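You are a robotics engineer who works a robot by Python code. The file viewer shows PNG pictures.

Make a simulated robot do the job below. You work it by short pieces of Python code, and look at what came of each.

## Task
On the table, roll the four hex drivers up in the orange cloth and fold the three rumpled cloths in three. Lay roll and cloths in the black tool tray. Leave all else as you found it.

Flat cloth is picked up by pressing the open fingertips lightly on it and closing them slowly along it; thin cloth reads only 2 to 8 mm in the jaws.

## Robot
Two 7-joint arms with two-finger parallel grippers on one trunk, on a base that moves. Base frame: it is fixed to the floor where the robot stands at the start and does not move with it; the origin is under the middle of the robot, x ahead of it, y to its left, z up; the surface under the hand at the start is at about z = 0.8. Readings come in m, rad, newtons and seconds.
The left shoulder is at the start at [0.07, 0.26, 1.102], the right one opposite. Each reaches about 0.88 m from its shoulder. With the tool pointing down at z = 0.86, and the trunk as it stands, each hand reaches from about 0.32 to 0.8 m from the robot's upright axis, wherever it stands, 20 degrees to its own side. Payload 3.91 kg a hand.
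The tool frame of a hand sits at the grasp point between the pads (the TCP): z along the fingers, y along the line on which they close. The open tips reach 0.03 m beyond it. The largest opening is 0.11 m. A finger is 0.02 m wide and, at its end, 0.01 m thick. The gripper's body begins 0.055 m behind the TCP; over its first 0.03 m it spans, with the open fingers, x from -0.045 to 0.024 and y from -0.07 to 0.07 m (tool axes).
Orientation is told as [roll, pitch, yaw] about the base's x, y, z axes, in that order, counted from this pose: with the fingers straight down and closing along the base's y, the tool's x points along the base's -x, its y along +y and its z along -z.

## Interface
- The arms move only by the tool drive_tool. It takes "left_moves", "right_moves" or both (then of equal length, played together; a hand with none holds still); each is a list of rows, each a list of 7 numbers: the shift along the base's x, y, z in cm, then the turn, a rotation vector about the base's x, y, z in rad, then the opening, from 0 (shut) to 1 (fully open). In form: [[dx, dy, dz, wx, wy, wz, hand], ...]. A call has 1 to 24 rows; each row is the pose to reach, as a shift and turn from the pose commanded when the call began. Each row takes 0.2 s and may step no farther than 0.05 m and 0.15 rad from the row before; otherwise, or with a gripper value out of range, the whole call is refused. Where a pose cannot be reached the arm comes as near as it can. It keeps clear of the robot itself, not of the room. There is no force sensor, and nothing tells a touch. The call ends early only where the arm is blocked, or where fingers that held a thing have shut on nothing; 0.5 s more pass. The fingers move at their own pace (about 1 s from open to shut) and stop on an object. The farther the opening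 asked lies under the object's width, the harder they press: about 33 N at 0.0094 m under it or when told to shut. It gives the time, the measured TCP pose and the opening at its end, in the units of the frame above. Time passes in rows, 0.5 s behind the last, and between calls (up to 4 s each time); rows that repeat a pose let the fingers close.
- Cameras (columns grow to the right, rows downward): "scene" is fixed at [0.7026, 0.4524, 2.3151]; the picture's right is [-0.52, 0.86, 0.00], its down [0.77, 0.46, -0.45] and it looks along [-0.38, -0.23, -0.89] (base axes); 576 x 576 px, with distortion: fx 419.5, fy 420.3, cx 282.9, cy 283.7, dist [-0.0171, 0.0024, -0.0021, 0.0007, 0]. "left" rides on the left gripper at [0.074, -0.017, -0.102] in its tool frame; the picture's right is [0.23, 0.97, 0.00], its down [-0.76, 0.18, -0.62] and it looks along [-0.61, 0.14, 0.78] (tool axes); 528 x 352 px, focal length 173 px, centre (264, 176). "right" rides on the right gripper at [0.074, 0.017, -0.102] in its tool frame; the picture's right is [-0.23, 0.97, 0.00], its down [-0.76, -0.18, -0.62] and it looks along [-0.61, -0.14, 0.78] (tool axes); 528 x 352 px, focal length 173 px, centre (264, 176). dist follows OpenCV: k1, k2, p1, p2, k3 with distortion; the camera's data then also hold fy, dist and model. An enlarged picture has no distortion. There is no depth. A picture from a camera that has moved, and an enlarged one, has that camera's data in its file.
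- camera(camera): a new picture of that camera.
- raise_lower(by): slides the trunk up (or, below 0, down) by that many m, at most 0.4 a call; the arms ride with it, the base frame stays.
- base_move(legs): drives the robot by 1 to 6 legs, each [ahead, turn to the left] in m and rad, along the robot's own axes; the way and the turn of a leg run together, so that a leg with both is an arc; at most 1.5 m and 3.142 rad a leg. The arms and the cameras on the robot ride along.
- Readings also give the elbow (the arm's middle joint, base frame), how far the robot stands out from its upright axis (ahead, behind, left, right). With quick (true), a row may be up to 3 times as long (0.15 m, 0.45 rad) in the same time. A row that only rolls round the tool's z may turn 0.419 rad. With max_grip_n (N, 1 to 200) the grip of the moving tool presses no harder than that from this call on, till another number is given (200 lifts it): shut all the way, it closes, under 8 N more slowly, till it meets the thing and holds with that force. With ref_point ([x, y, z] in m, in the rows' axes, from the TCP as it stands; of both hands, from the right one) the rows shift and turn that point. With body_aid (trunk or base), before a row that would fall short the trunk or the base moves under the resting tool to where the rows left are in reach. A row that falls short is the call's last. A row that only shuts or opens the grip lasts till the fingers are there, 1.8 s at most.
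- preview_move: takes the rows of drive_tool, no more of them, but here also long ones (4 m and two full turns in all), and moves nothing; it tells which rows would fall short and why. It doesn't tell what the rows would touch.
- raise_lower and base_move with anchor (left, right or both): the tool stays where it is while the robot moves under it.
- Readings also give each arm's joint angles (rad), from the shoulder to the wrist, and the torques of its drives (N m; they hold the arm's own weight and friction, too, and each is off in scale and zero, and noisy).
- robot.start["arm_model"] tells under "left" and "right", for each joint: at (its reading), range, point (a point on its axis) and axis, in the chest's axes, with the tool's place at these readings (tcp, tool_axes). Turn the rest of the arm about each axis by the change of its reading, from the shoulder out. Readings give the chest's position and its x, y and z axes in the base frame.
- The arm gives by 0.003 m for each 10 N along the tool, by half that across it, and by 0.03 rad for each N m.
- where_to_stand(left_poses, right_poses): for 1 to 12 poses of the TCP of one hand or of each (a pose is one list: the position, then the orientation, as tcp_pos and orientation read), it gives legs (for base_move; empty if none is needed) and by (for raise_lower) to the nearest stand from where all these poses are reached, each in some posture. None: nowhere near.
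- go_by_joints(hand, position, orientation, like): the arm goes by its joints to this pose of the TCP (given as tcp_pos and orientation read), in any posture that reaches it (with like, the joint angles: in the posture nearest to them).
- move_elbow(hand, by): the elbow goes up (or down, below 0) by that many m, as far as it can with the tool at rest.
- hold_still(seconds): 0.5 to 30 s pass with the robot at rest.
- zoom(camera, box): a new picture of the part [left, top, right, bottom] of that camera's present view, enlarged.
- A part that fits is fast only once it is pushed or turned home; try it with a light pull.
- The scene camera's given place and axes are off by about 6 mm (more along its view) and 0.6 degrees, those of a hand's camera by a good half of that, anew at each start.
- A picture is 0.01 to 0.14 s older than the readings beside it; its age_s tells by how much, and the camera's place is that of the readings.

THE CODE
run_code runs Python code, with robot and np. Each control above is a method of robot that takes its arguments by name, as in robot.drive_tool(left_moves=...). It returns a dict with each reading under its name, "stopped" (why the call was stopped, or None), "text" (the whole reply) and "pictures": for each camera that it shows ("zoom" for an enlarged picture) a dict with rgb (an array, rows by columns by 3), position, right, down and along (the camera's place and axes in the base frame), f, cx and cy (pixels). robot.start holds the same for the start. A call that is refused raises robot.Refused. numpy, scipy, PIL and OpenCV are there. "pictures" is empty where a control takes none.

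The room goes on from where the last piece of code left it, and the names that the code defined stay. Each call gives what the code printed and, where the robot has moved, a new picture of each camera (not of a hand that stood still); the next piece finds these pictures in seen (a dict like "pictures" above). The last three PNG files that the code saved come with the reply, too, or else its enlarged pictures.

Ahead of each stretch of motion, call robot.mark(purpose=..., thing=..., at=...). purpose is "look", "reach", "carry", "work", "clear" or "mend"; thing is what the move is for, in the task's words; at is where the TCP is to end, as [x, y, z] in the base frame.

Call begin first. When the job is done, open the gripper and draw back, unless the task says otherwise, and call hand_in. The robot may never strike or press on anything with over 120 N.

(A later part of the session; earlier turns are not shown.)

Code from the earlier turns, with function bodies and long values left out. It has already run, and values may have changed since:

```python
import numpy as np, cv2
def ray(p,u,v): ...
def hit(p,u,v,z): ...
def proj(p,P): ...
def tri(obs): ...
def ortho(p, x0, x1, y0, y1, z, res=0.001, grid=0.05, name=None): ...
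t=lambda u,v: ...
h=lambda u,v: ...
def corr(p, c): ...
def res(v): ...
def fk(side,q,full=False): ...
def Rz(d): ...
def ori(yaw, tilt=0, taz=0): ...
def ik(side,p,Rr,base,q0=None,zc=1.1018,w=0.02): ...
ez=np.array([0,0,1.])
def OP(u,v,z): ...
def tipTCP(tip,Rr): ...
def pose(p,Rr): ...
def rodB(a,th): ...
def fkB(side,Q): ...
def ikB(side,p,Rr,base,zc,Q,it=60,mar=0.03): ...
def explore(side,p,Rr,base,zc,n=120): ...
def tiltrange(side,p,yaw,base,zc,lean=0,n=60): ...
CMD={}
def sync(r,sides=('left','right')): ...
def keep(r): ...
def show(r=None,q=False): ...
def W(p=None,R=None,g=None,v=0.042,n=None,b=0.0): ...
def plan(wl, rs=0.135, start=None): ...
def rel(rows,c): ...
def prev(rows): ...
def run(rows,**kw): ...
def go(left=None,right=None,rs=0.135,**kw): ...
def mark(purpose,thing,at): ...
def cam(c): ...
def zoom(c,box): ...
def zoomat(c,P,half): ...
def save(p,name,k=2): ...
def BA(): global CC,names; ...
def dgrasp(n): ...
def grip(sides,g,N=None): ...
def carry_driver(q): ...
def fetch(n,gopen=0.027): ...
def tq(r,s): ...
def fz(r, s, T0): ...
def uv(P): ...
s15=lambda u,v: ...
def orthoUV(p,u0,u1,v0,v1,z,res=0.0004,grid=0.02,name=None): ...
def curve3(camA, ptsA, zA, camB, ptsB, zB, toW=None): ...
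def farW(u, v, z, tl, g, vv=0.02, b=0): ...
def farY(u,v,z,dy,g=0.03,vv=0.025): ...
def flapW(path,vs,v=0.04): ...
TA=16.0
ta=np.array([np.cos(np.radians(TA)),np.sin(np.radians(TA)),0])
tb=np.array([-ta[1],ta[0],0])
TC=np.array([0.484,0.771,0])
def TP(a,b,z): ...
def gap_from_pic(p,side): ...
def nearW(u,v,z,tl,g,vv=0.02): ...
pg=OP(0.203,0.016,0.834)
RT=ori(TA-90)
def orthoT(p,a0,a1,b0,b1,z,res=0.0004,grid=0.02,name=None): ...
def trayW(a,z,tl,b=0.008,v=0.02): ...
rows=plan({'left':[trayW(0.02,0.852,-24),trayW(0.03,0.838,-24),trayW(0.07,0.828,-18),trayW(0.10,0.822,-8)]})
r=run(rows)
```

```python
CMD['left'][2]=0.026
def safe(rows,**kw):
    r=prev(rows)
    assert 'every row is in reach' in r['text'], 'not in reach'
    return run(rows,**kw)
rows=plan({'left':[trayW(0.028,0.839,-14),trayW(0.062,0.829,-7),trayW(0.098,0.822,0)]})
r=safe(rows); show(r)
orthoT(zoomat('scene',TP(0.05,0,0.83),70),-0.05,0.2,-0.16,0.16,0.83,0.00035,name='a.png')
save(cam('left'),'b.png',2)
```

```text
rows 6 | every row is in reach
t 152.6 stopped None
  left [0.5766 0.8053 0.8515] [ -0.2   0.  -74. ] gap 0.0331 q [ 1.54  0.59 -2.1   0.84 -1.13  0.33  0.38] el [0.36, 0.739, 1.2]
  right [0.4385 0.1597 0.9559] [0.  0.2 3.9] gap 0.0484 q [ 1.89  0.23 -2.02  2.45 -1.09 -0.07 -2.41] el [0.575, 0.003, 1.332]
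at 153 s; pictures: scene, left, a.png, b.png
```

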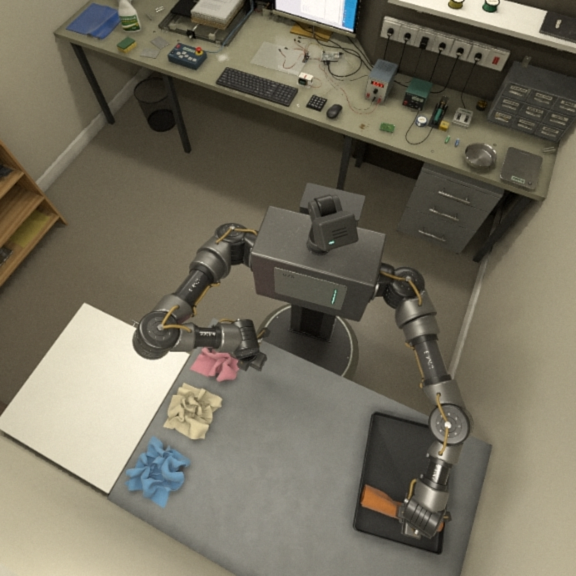

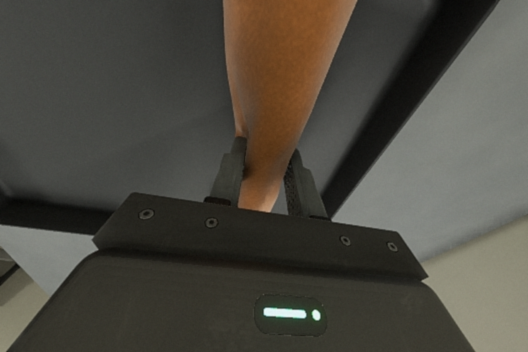

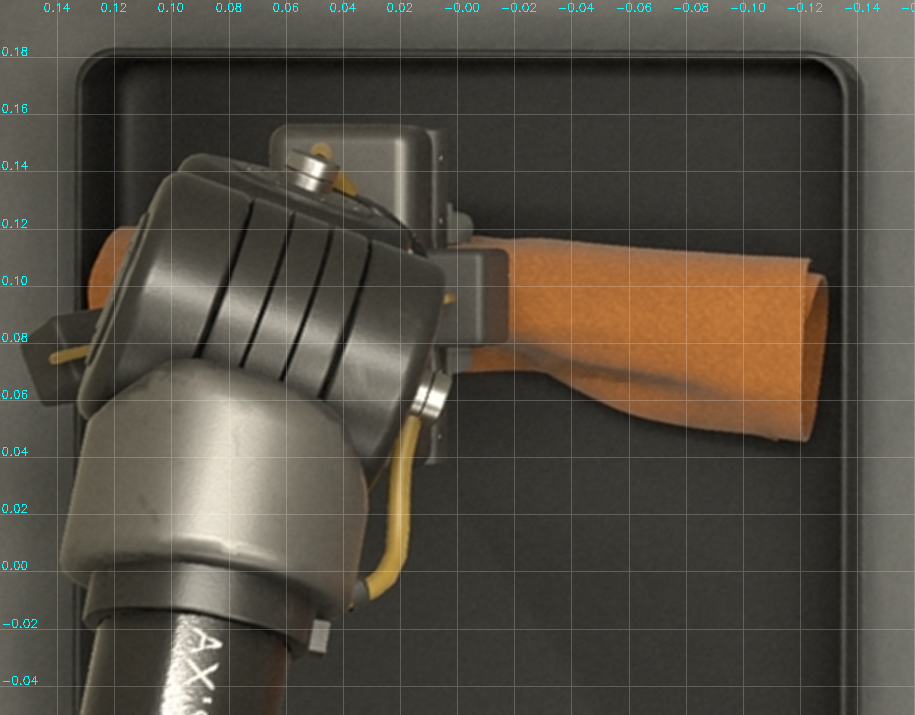

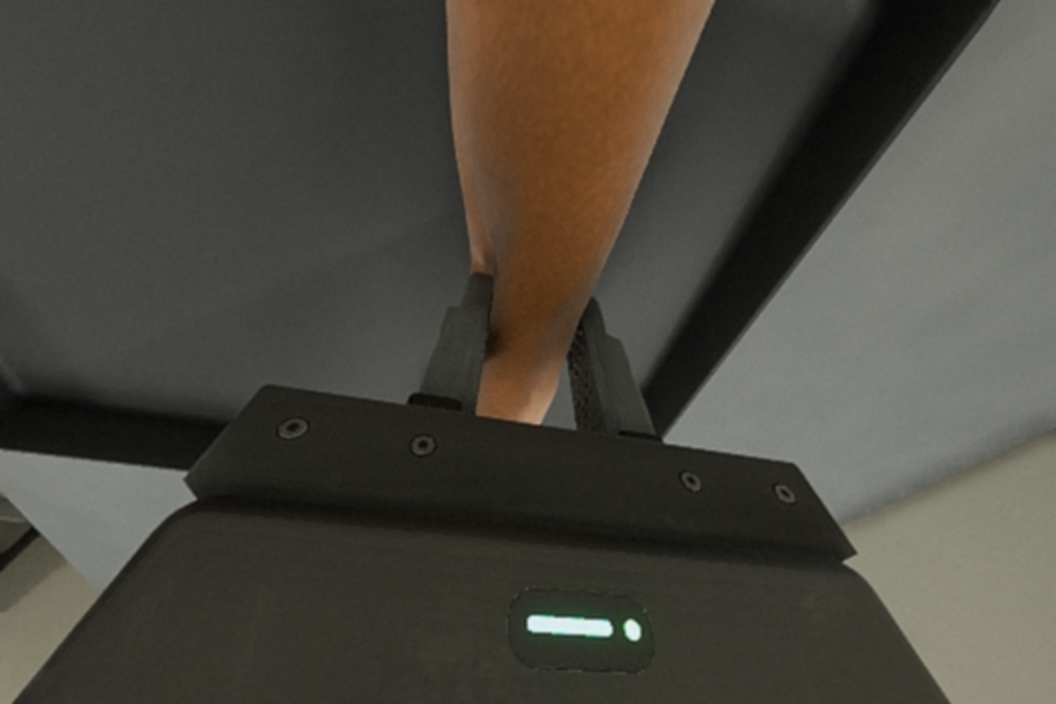

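```python
T0={'left':tq(r,'left')}
rows=plan({'left':[trayW(0.116,0.8195,1,v=0.012),trayW(0.133,0.816,2,v=0.012)]})
r=safe(rows); show(r); print(CMD['left'][0],fz(r,'left',T0))
orthoT(zoomat('scene',TP(0.05,0,0.83),70),0.0,0.2,-0.16,0.16,0.82,0.00035,name='a.png')
save(zoomat('left',TP(0.13,0.03,0.82),120),'b.png',1.6)
```

```text
rows 4 | every row is in reach
t 154.2 stopped None
  left [0.6086 0.8148 0.8468] [  1.9  -0.2 -73.9] gap 0.0331 q [ 1.48  0.44 -2.19  0.54 -1.08  0.5   0.3 ] el [0.391, 0.699, 1.178]
  right [0.4379 0.1599 0.9562] [0.  0.1 3.9] gap 0.0484 q [ 1.89  0.23 -2.02  2.45 -1.09 -0.07 -2.41] el [0.575, 0.003, 1.332]
[0.6086 0.8151 0.846 ] [-2.4 -2.5  2.1]
at 155 s; pictures: scene, left, a.png, b.png
```

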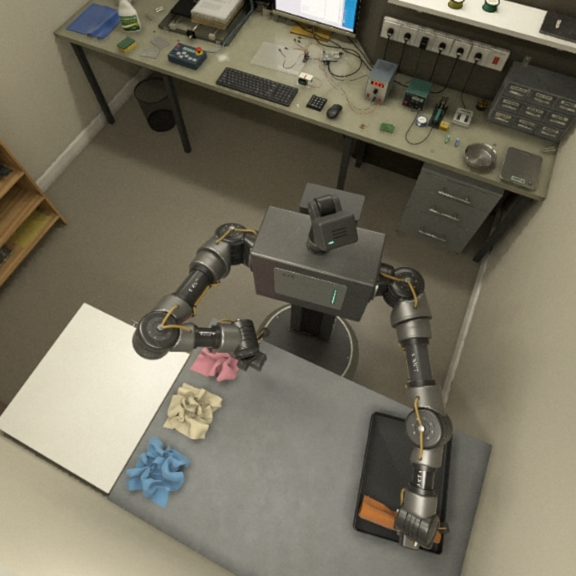

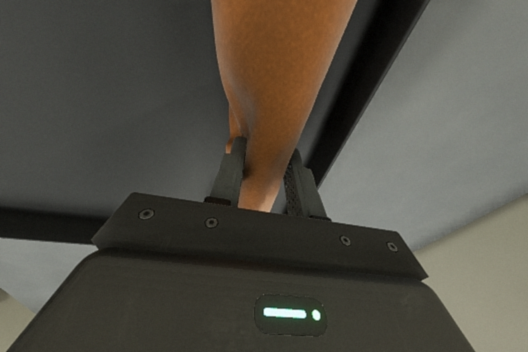

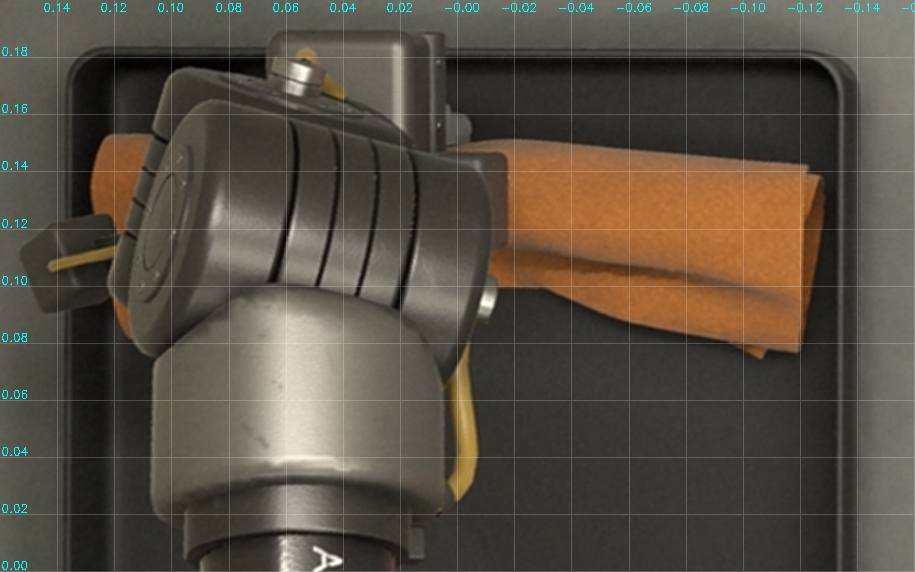

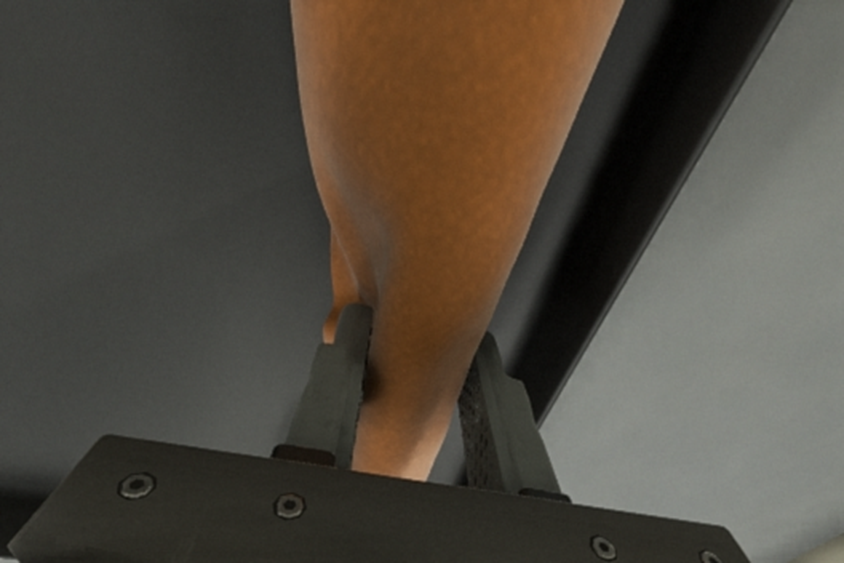

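```python
T0={'left':tq(r,'left')}
r=safe(plan({'left':[trayW(0.131,0.812,2),trayW(0.129,0.809,2)]})); show(r); print(CMD['left'][0],fz(r,'left',T0))
save(zoomat('left',TP(0.13,0.03,0.82),120),'a.png',1.6)
mark('clear','roll',TP(0.12,0.0,0.93))
r=go(left=[W(g=0.04,n=2),W(g=0.066,n=3)]); show(r)
save(zoomat('left',TP(0.13,0.03,0.82),120),'b.png',1.6)
```

```text
rows 2 | every row is in reach
t 155.3 stopped None
  left [0.6067 0.813  0.8446] [  2.2   0.1 -74. ] gap 0.0331 q [ 1.48  0.46 -2.17  0.57 -1.08  0.46  0.3 ] el [0.388, 0.7031, 1.179]
  right [0.4377 0.1586 0.9562] [0.1 0.1 3.9] gap 0.0484 q [ 1.89  0.23 -2.02  2.45 -1.09 -0.07 -2.41] el [0.575, 0.003, 1.332]
[0.6048 0.814  0.839 ] [3.7 1.7 6.4]
t 158.5 stopped None
  left [0.6058 0.8137 0.8393] [  1.9  -0.3 -74. ] gap 0.0664 q [ 1.47  0.46 -2.17  0.56 -1.07  0.48  0.3 ] el [0.389, 0.702, 1.175]
  right [0.4383 0.1597 0.9561] [0.  0.2 3.9] gap 0.0484 q [ 1.89  0.23 -2.02  2.45 -1.09 -0.07 -2.41] el [0.575, 0.003, 1.332]
at 159 s; pictures: scene, left, a.png, b.png
```

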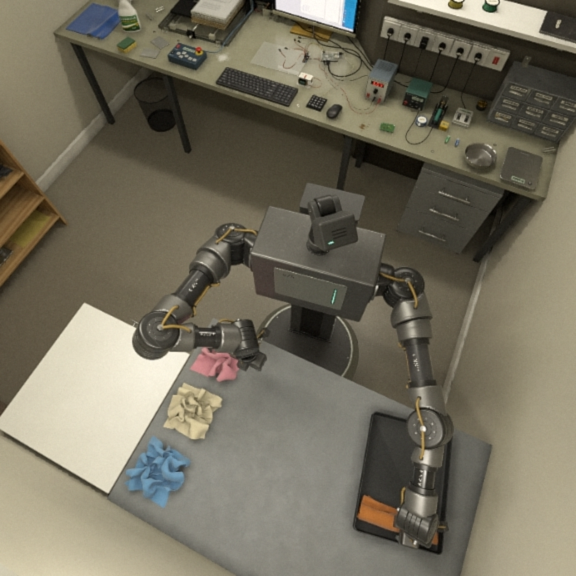

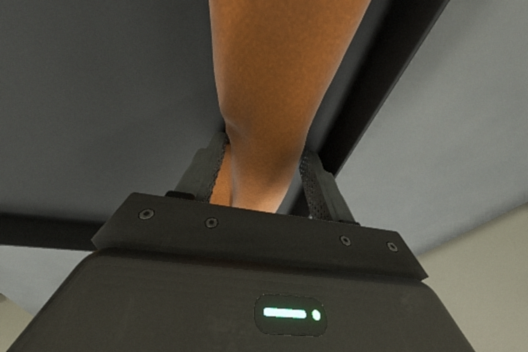

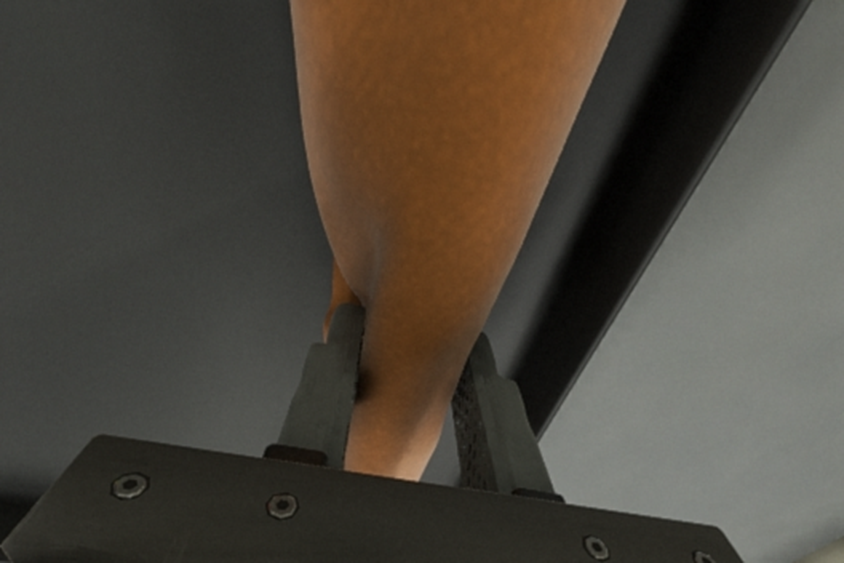

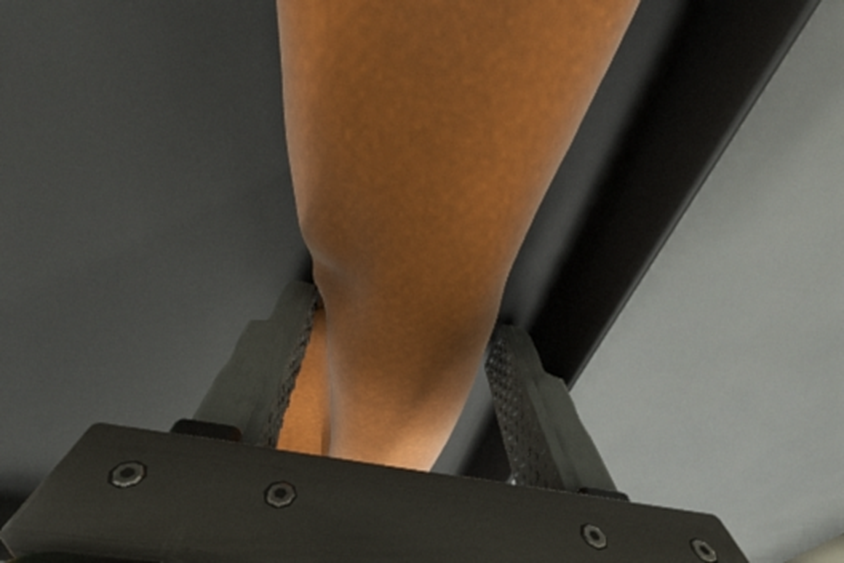

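```python
p=CMD['left'][0]
rows=plan({'left':[W(p+[0,0,0.012]),W(p+[-0.005,0,0.07],v=0.025,b=0.01),W([0.50,0.52,0.97],ori(-70),0.05)]})
mark('clear','roll',[0.5,0.52,0.97])
r=safe(rows); show(r)
z=zoomat('scene',TP(0.11,0,0.82),52); orthoT(z,0.03,0.2,-0.16,0.16,0.82,0.0003,name='a.png')
zr=zoomat('right',[0.45,0.02,0.82],72); save(zr,'b.png',2.2)
zp=zoomat('scene',[0.45,0.02,0.82],48); save(zp,'c.png',1.6)
```

```text
rows 12 | every row is in reach
t 161.6 stopped None
  left [0.5001 0.5204 0.9702] [ -0.3   0.1 -69.9] gap 0.0494 q [ 1.86  0.48 -1.99  1.97 -1.22  0.14  1.57] el [0.377, 0.706, 1.313]
  right [0.4383 0.1602 0.9561] [0.  0.2 3.9] gap 0.0484 q [ 1.9   0.23 -2.02  2.45 -1.09 -0.06 -2.4 ] el [0.574, 0.003, 1.332]
at 162 s; pictures: scene, left, a.png, b.png, c.png
```

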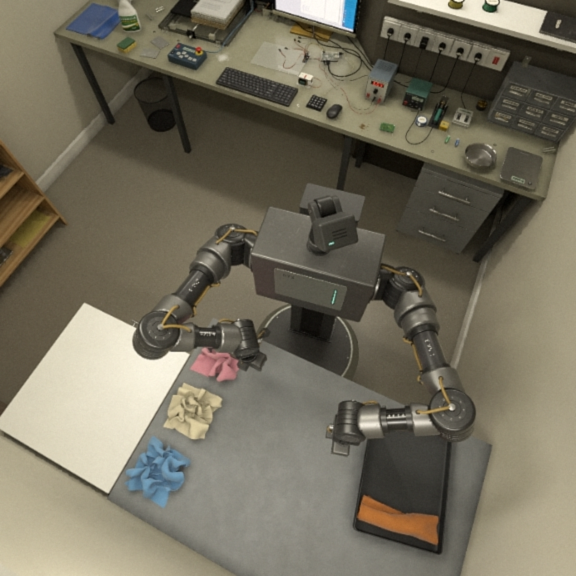

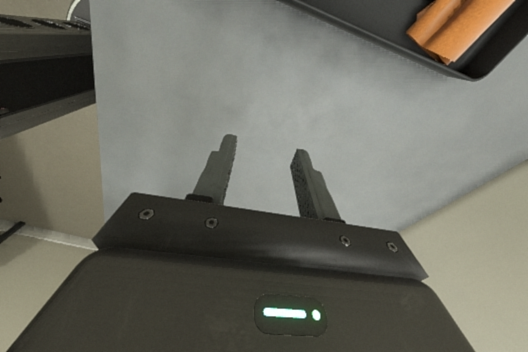

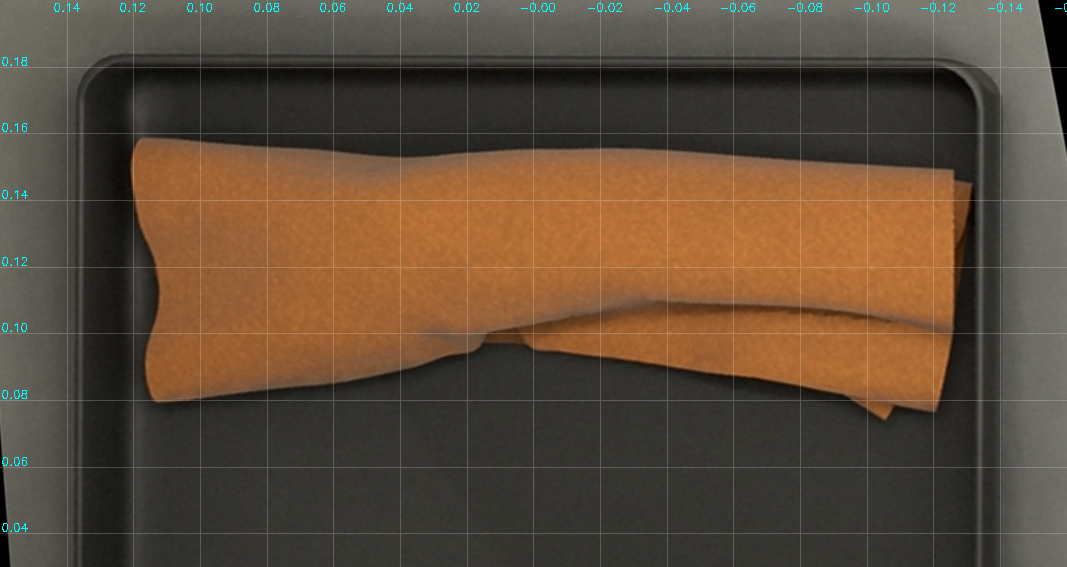

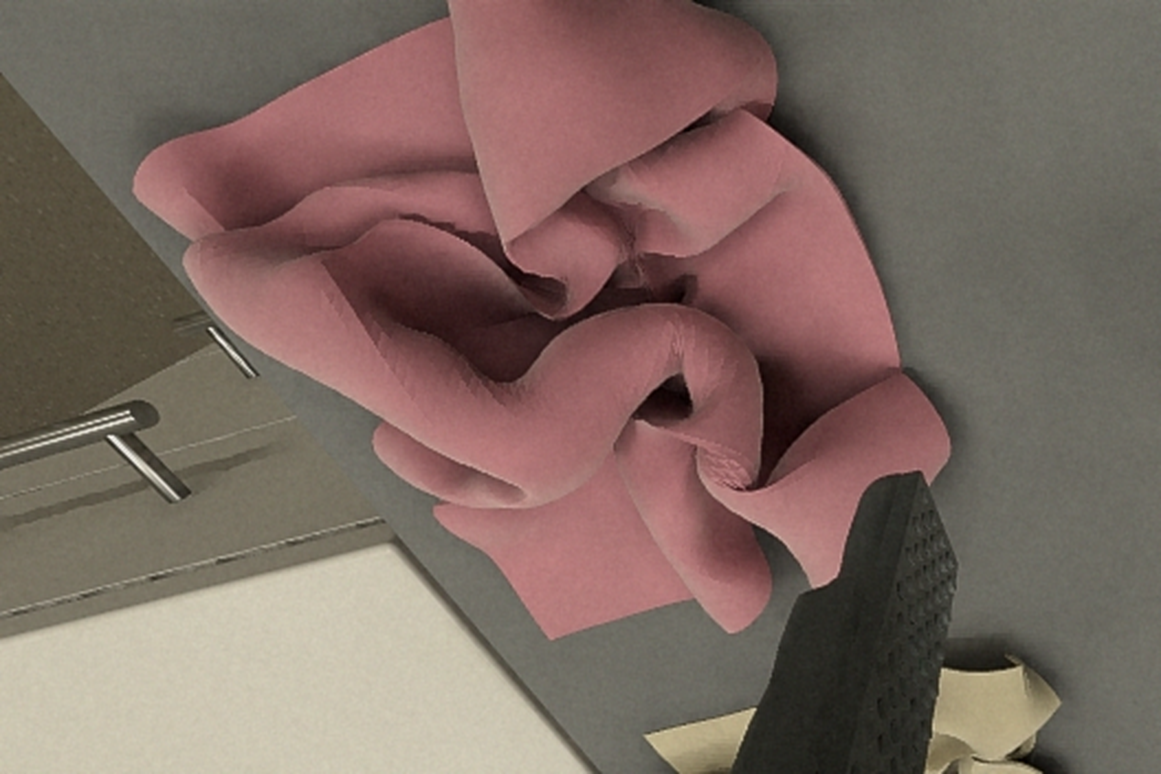

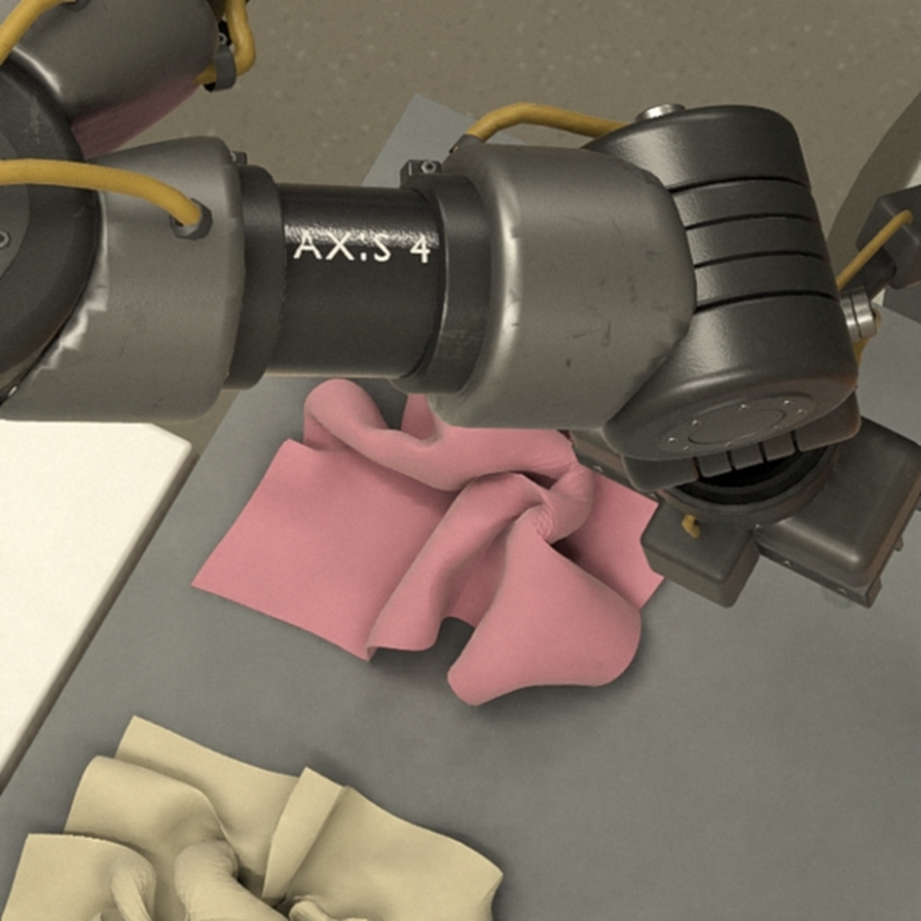

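```python
k=2.2; s22=lambda u,v:((u+.5)/k-.5,(v+.5)/k-.5); s16=lambda u,v:((u+.5)/1.6-.5,(v+.5)/1.6-.5)
print(tri([(zr,*s22(552,639)),(zp,*s16(191,584))]), hit(zr,*s22(552,639),0.802),hit(zp,*s16(191,584),0.802),hit(zp,*s16(287,439),0.803),hit(zp,*s16(368,658),0.803))
g=np.array([0.521,-0.027,0.8295])
rows=plan({'right':[W([0.50,0.02,0.93],ori(2),0.032,b=0.01),W(g+[0,0,0.035],v=0.03)]})
mark('reach','pink cloth',g)
r=safe(rows); show(r)
ortho(cam('right'),0.44,0.58,-0.09,0.06,0.802,res=0.0002,grid=0.01,name='a.png');
```

```text
(array([ 0.5399, -0.0474,  0.806 ]), [0.0012206643873176736, 0.0012206643873176567]) [ 0.5431 -0.0495  0.802 ] [ 0.5388 -0.0498  0.802 ] [ 0.4737 -0.0511  0.803 ] [0.528  0.0252 0.803 ]
rows 7 | right hand would fall short: row 6, 7 (row 6: joint 7 at its end (1 is at the shoulder); short by 0.024 m and 0.0 rad; the last pose is in reach with the trunk moved by 0.05 m; with body_aid the robot looks for a place from which the rows are in reach)
Traceback (most recent call last):
  File "code70", line 7, in <module>
    r=safe(rows); show(r)
  File "code66", line 5, in safe
    assert 'every row is in reach' in r['text'], 'not in reach'
           ^^^^^^^^^^^^^^^^^^^^^^^^^^^^^^^^^^^^
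AssertionError: not in reach
at 162 s; pictures: scene
```

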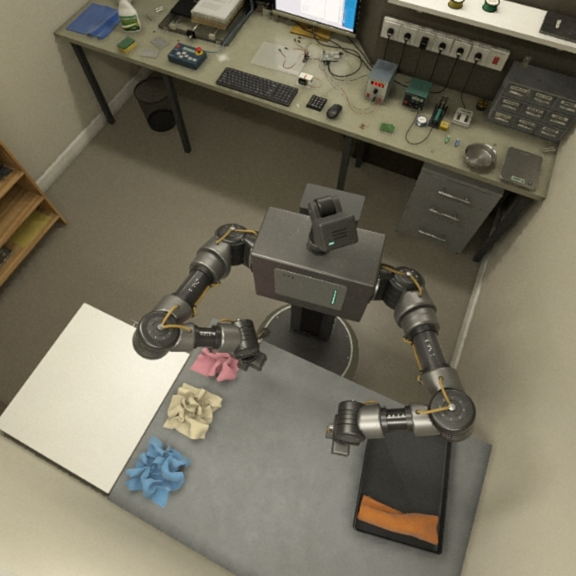

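```python
g=np.array([0.515,-0.0364,0.8295])
rows=plan({'right':[W([0.50,0.0,0.93],ori(-70),0.032,b=0.01),W(g+[0,0,0.03],ori(-81.3),v=0.03)]},rs=0.145)
r=safe(rows); show(r)
ortho(cam('right'),0.44,0.58,-0.09,0.06,0.802,res=0.0002,grid=0.01,name='a.png');
```

```text
rows 12 | every row is in reach
t 164.4 stopped None
  left [0.5008 0.5189 0.9705] [ -0.3   0.1 -70. ] gap 0.0494 q [ 1.86  0.48 -1.99  1.97 -1.22  0.14  1.56] el [0.377, 0.705, 1.313]
  right [ 0.5128 -0.0376  0.8599] [  0.2  -0.1 -81.3] gap 0.0314 q [ 1.65  0.93 -2.15  2.28 -1.13 -0.3  -1.78] el [0.52, -0.247, 1.228]
at 164 s; pictures: scene, right, a.png
```

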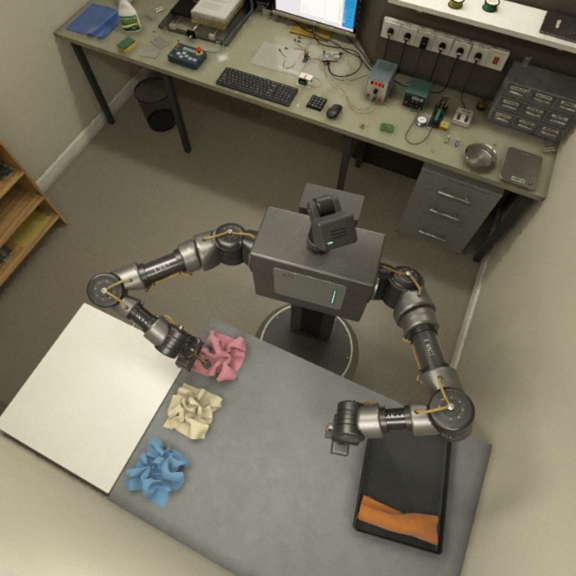

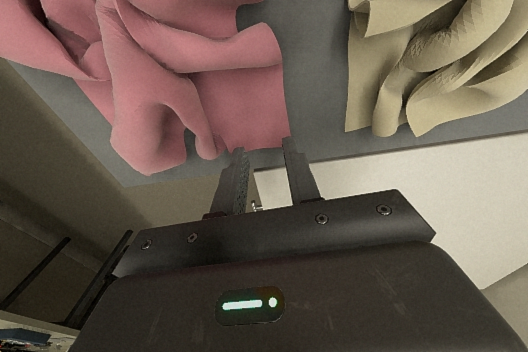

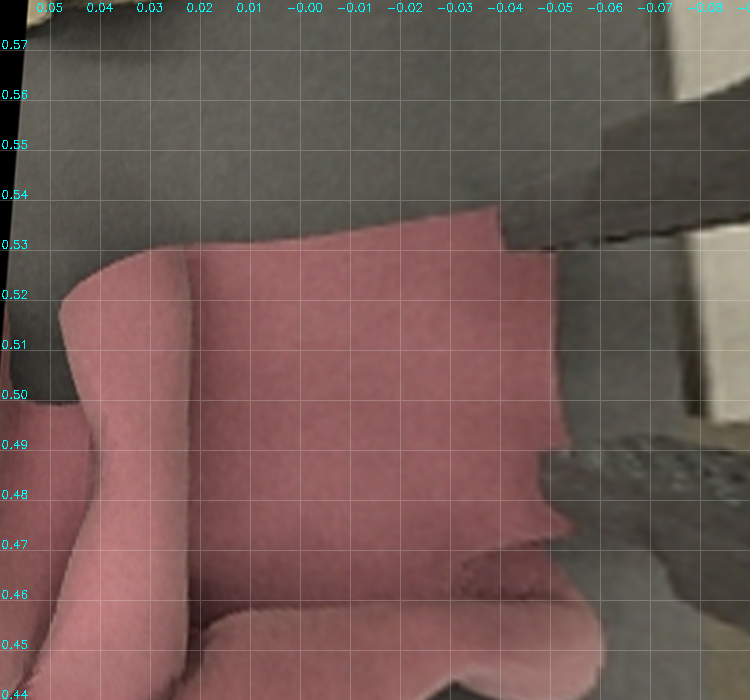

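```python
sync(r,['right'])
r=go(right=[W(g+[0,0,0.007],ori(-81.3),v=0.025),W(g)]); show(r)
r=go(right=[W(g=0.0,n=4)]); show(r)
save(zoomat('right',g-[0,0,0.03],55),'a.png',1.5)
```

```text
t 165.4 stopped None
  left [0.5005 0.5195 0.9703] [ -0.3   0.1 -69.9] gap 0.0494 q [ 1.86  0.48 -1.99  1.97 -1.22  0.14  1.56] el [0.377, 0.705, 1.313]
  right [ 0.5159 -0.0354  0.8316] [  0.    0.2 -81.3] gap 0.0314 q [ 1.57  0.92 -2.15  2.21 -1.08 -0.34 -1.84] el [0.523, -0.243, 1.208]
t 171.9 stopped None
  left [0.5004 0.5196 0.9704] [ -0.3   0.1 -69.9] gap 0.0494 q [ 1.86  0.48 -1.99  1.97 -1.22  0.14  1.56] el [0.377, 0.705, 1.313]
  right [ 0.5152 -0.0353  0.8317] [ -0.1   0.1 -81.4] gap 0.0 q [ 1.57  0.92 -2.15  2.21 -1.08 -0.34 -1.84] el [0.523, -0.243, 1.208]
at 172 s; pictures: scene, right, a.png
```

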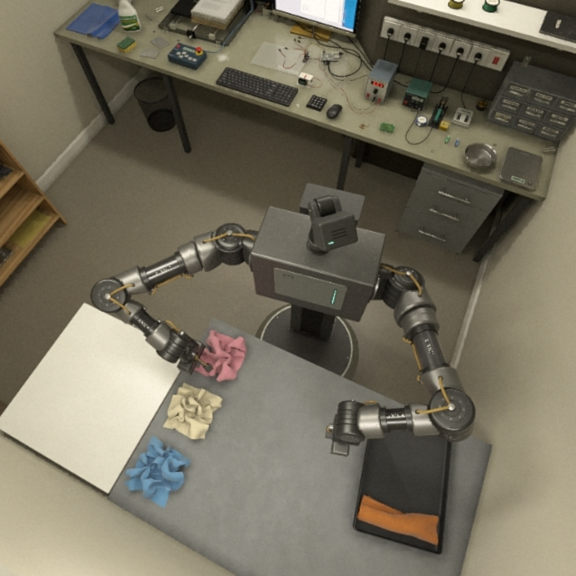

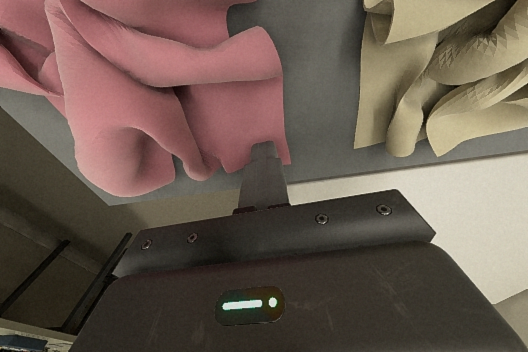

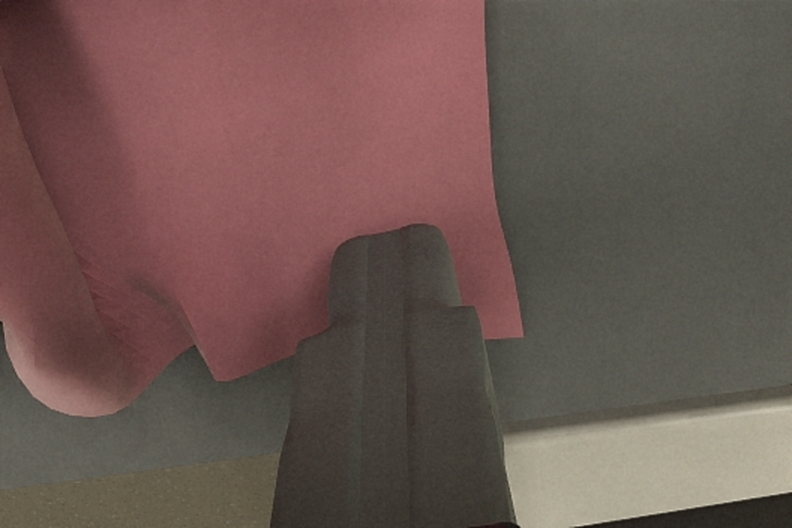

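```python
def tipW(P,yaw,g,which,tl=0,v=0.02,n=None,lean=0):
    # closing axis c has heading yaw+90; which=+1: inner tip edge of the finger on the +c side is put at P; -1: the other; 0: middle
    Rr=ori(0,tl,yaw+90)*ori(yaw,lean,yaw); c=Rr.apply([0,1,0])
    return W(tipTCP(np.array(P,float)-which*c*g/2,Rr),Rr,g,v=v,n=n)
def hd(a): return np.array([np.cos(np.radians(a)),np.sin(np.radians(a)),0])
yw=-81.3; c=hd(yw+90); edge=np.array([0.5375,-0.0335,0])
Pin=edge-0.040*c
mark('mend','pink cloth',Pin+[0,0,0.83])
r=go(right=[W(g+[0,0,0.009],g=0.01),tipW(Pin+[0,0,0.809],yw,0.044,-1,-2.3,n=2),tipW(Pin+[0,0,0.7992],yw,0.044,-1,-2.3,n=2)]); show(r)
r=go(right=[tipW(Pin+[0,0,0.7992],yw,0.024,-1,-3.5,n=5)]); show(r)
save(zoomat('right',g-[0,0,0.03],55),'a.png',1.5)
```

```text
t 173.3 stopped None
  left [0.5001 0.5197 0.9705] [ -0.3   0.1 -70. ] gap 0.0494 q [ 1.86  0.48 -1.99  1.97 -1.22  0.14  1.56] el [0.377, 0.705, 1.313]
  right [ 0.5215 -0.035   0.8312] [ -2.2   0.  -81.4] gap 0.0436 q [ 1.57  0.91 -2.14  2.16 -1.09 -0.27 -1.87] el [0.526, -0.2389, 1.209]
t 174.6 stopped None
  left [0.5006 0.5196 0.9703] [ -0.3   0.1 -69.9] gap 0.0494 q [ 1.86  0.48 -1.99  1.97 -1.22  0.14  1.56] el [0.377, 0.705, 1.313]
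  right [ 0.5148 -0.0356  0.8311] [ -3.1  -0.1 -81.4] gap 0.0223 q [ 1.57  0.91 -2.14  2.18 -1.1  -0.26 -1.85] el [0.525, -0.239, 1.208]
at 175 s; pictures: scene, right, a.png
```

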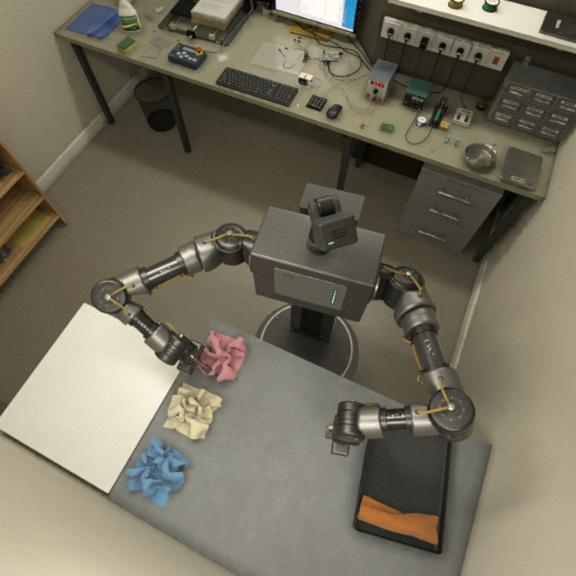

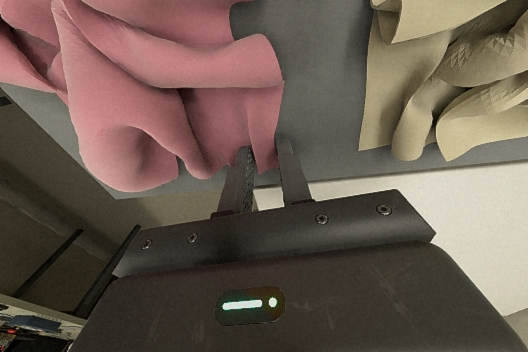

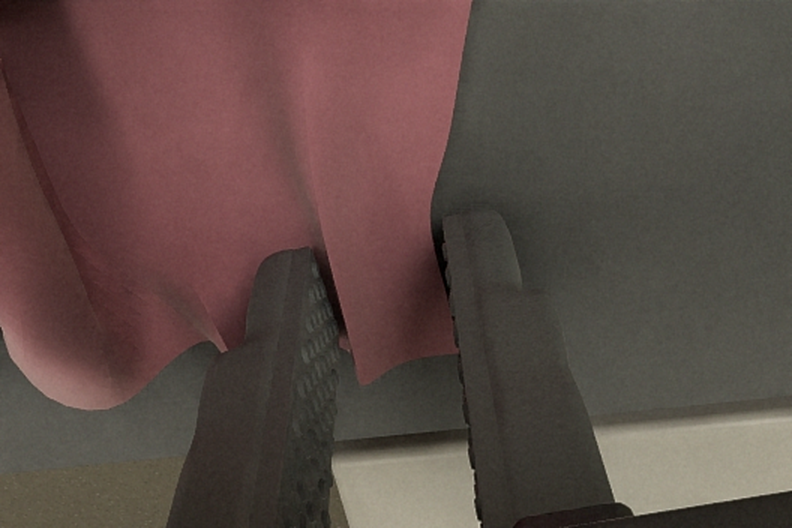

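```python
r=go(right=[tipW(Pin+0.004*c+[0,0,0.8002],yw,0.0,-1,-2,n=4)]); show(r)
save(zoomat('right',g-[0,0,0.03],55),'a.png',1.5)
assert r['right_finger_gap']>0.001
p=CMD['right'][0]
mark('carry','pink cloth',[0.5,0.2,1.15])
r=safe(plan({'right':[W(p+[0,0,0.012],ori(yw)),W(p+[-0.01,0.012,0.06],v=0.025)]})); show(r)
for P_,Rr in (([0.52,0.2,1.2],ori(-81)),([0.52,0.2,1.25],ori(-81)),([0.55,0.2,1.25],ori(-81,35,60)),([0.52,0.2,1.15],ori(-81))):
    print(P_,explore('right',P_,Rr,(0.082,0.209,13.8),1.224,80).get('B'))
```

```text
t 175.8 stopped None
  left [0.5003 0.5195 0.9705] [ -0.3   0.1 -70. ] gap 0.0494 q [ 1.86  0.48 -1.99  1.97 -1.22  0.14  1.56] el [0.378, 0.705, 1.313]
  right [ 0.5035 -0.0389  0.8338] [ -1.8  -0.1 -81.5] gap 0.0062 q [ 1.57  0.93 -2.15  2.23 -1.1  -0.32 -1.82] el [0.521, -0.246, 1.207]
rows 4 | every row is in reach
t 177.8 stopped None
  left [0.5006 0.5195 0.9704] [ -0.3   0.1 -70. ] gap 0.0494 q [ 1.86  0.48 -1.98  1.97 -1.22  0.14  1.56] el [0.377, 0.705, 1.312]
  right [ 0.494  -0.0255  0.8905] [ -0.1   0.2 -81.6] gap 0.0034 q [ 1.72  0.91 -2.13  2.4  -1.19 -0.25 -1.63] el [0.525, -0.24, 1.246]
[0.52, 0.2, 1.2] (np.float64(0.42), [2.55, 0.25, -2.09, 2.01, -0.94, 0.75, -1.3], [0.44, -0.04, 1.52])
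[0.52, 0.2, 1.25] (np.float64(0.3), [2.55, 0.27, -1.95, 1.9, -1.16, 0.86, -1.43], [0.44, -0.05, 1.53])
[0.55, 0.2, 1.25] (np.float64(0.29), [2.31, 0.65, -1.58, 2.23, -1.12, 0.25, -1.26], [0.49, -0.17, 1.44])
[0.52, 0.2, 1.15] (np.float64(0.33), [2.54, 0.2, -2.23, 2.09, -0.75, 0.63, -1.22], [0.45, -0.02, 1.52])
at 178 s; pictures: scene, right, a.png
```

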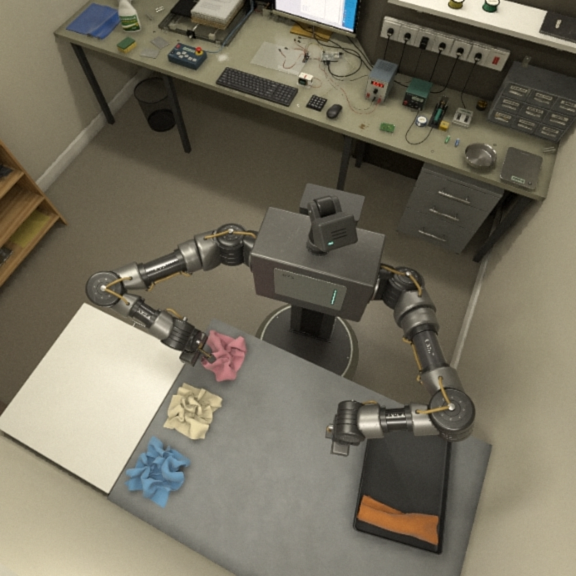

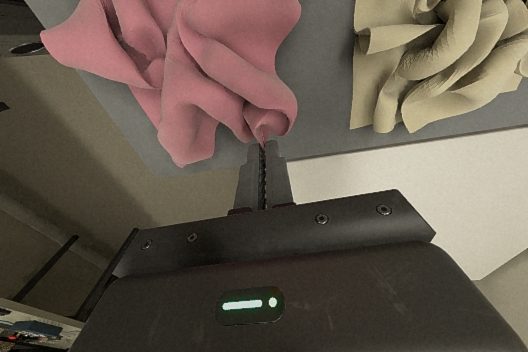

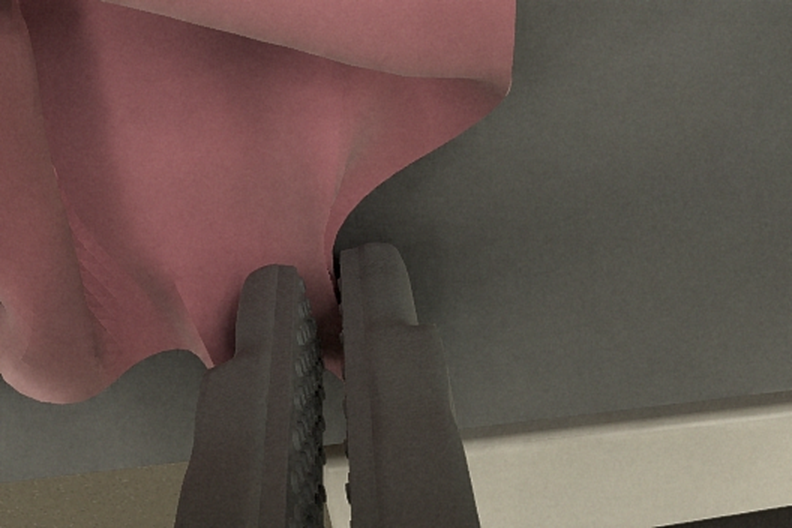

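```python
save(zoomat('right',CMD['right'][0]-[0,0,0.03],45),'a.png',1.8)
save(zoomat('scene',[0.47,0.0,0.84],48),'b.png',1.4)
save(zoomat('left',[0.49,-0.02,0.85],30),'c.png',1.5)
```

```text
at 178 s; pictures: a.png, b.png, c.png
```

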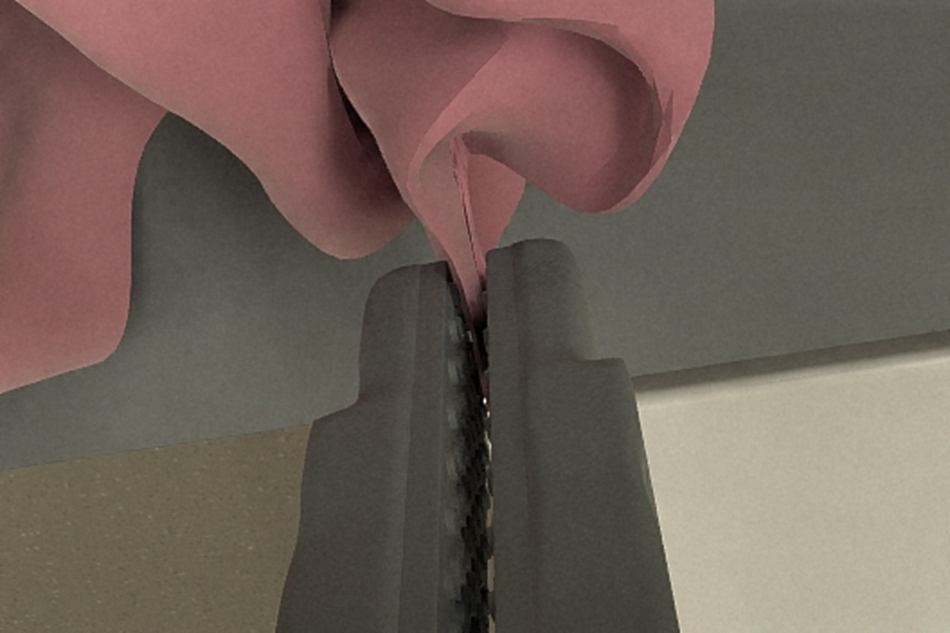

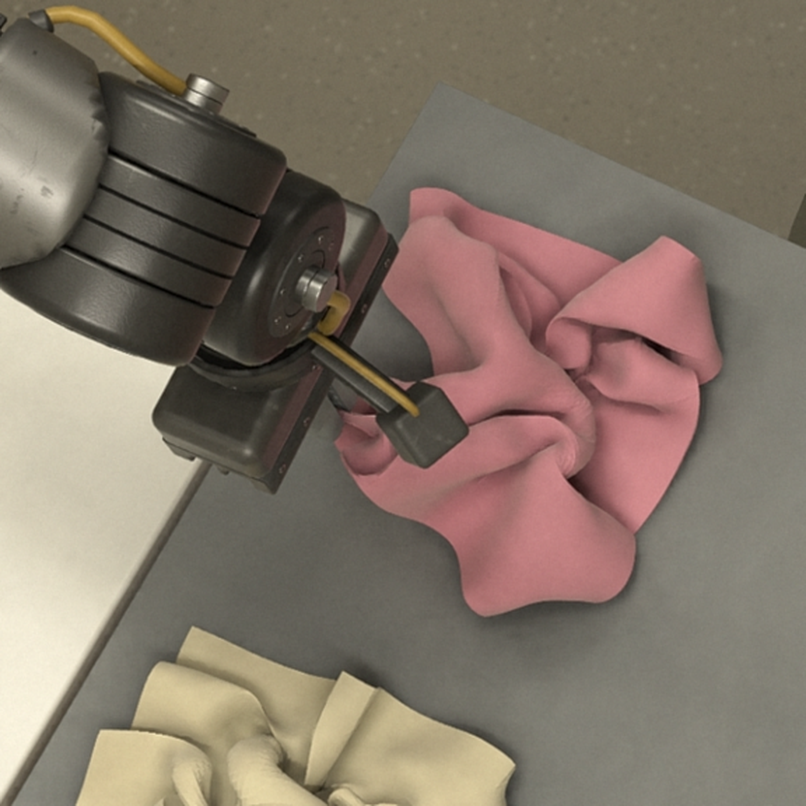

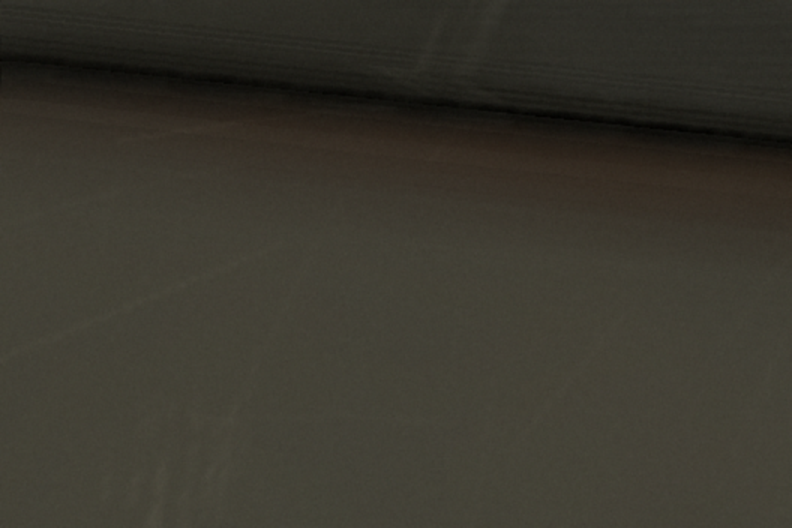

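```python
RL=ori(-85,50,-85)
rows=plan({'right':[W([0.485,0.02,1.04],v=0.04,b=0.01),W([0.50,0.19,1.21],ori(-85),v=0.04)],
           'left':[W([0.5,0.48,0.975],ori(-78,22,-85)),W([0.5,0.42,0.98],RL)]})
mark('carry','pink cloth',[0.5,0.19,1.21])
r=safe(rows); show(r)
save(cam('left'),'a.png',2.2); save(zoomat('scene',[0.5,0.19,1.0],60),'b.png',1.4); save(zoomat('right',[0.5,0.19,1.05],70),'c.png',1.6)
```

```text
rows 11 | right hand would fall short: row 3, 4 (row 3: joint 3, 4 at its end (1 is at the shoulder); short by 0.008 m and 0.017 rad; another posture of the arm reaches the last pose; with body_aid the robot looks for a place from which the rows are in reach)
Traceback (most recent call last):
  File "code76", line 6, in <module>
    r=safe(rows); show(r)
  File "code66", line 5, in safe
    assert 'every row is in reach' in r['text'], 'not in reach'
           ^^^^^^^^^^^^^^^^^^^^^^^^^^^^^^^^^^^^
AssertionError: not in reach
at 178 s; pictures: scene
```

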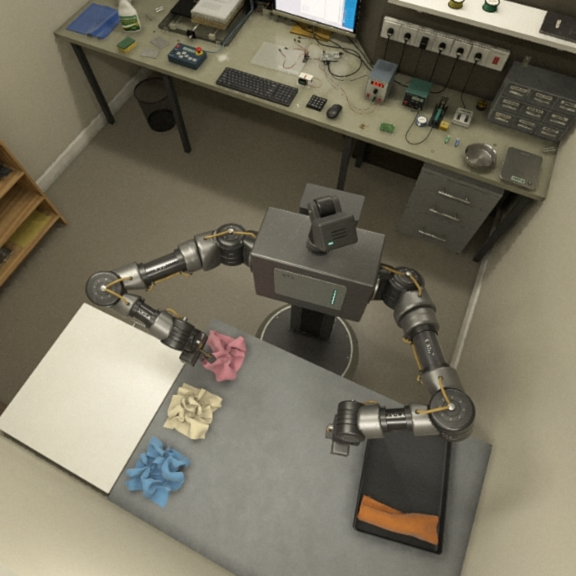

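```python
rows=plan({'right':[W([0.515,0.09,1.03],v=0.04,b=0.01),W([0.52,0.19,1.21],ori(-85),v=0.04)],
           'left':[W([0.51,0.48,0.975],ori(-78,22,-85)),W([0.51,0.42,0.98],RL)]})
r=safe(rows); show(r)
save(cam('left'),'a.png',2.2); save(zoomat('scene',[0.52,0.19,1.0],60),'b.png',1.4); save(zoomat('right',[0.52,0.19,1.05],70),'c.png',1.6)
```

```text
rows 11 | every row is in reach
t 180.7 stopped None
  left [0.5108 0.419  0.9803] [ -0.1 -50.1 -85.1] gap 0.0494 q [ 1.52  0.76 -1.75  1.94 -0.62  0.33  1.11] el [0.316, 0.78, 1.205]
  right [0.5208 0.1913 1.2101] [ -0.1   0.  -84.9] gap 0.0034 q [ 2.44  0.32 -1.89  2.   -1.19  0.74 -1.31] el [0.471, -0.057, 1.501]
at 184 s; pictures: scene, right, left, a.png, b.png, c.png
```

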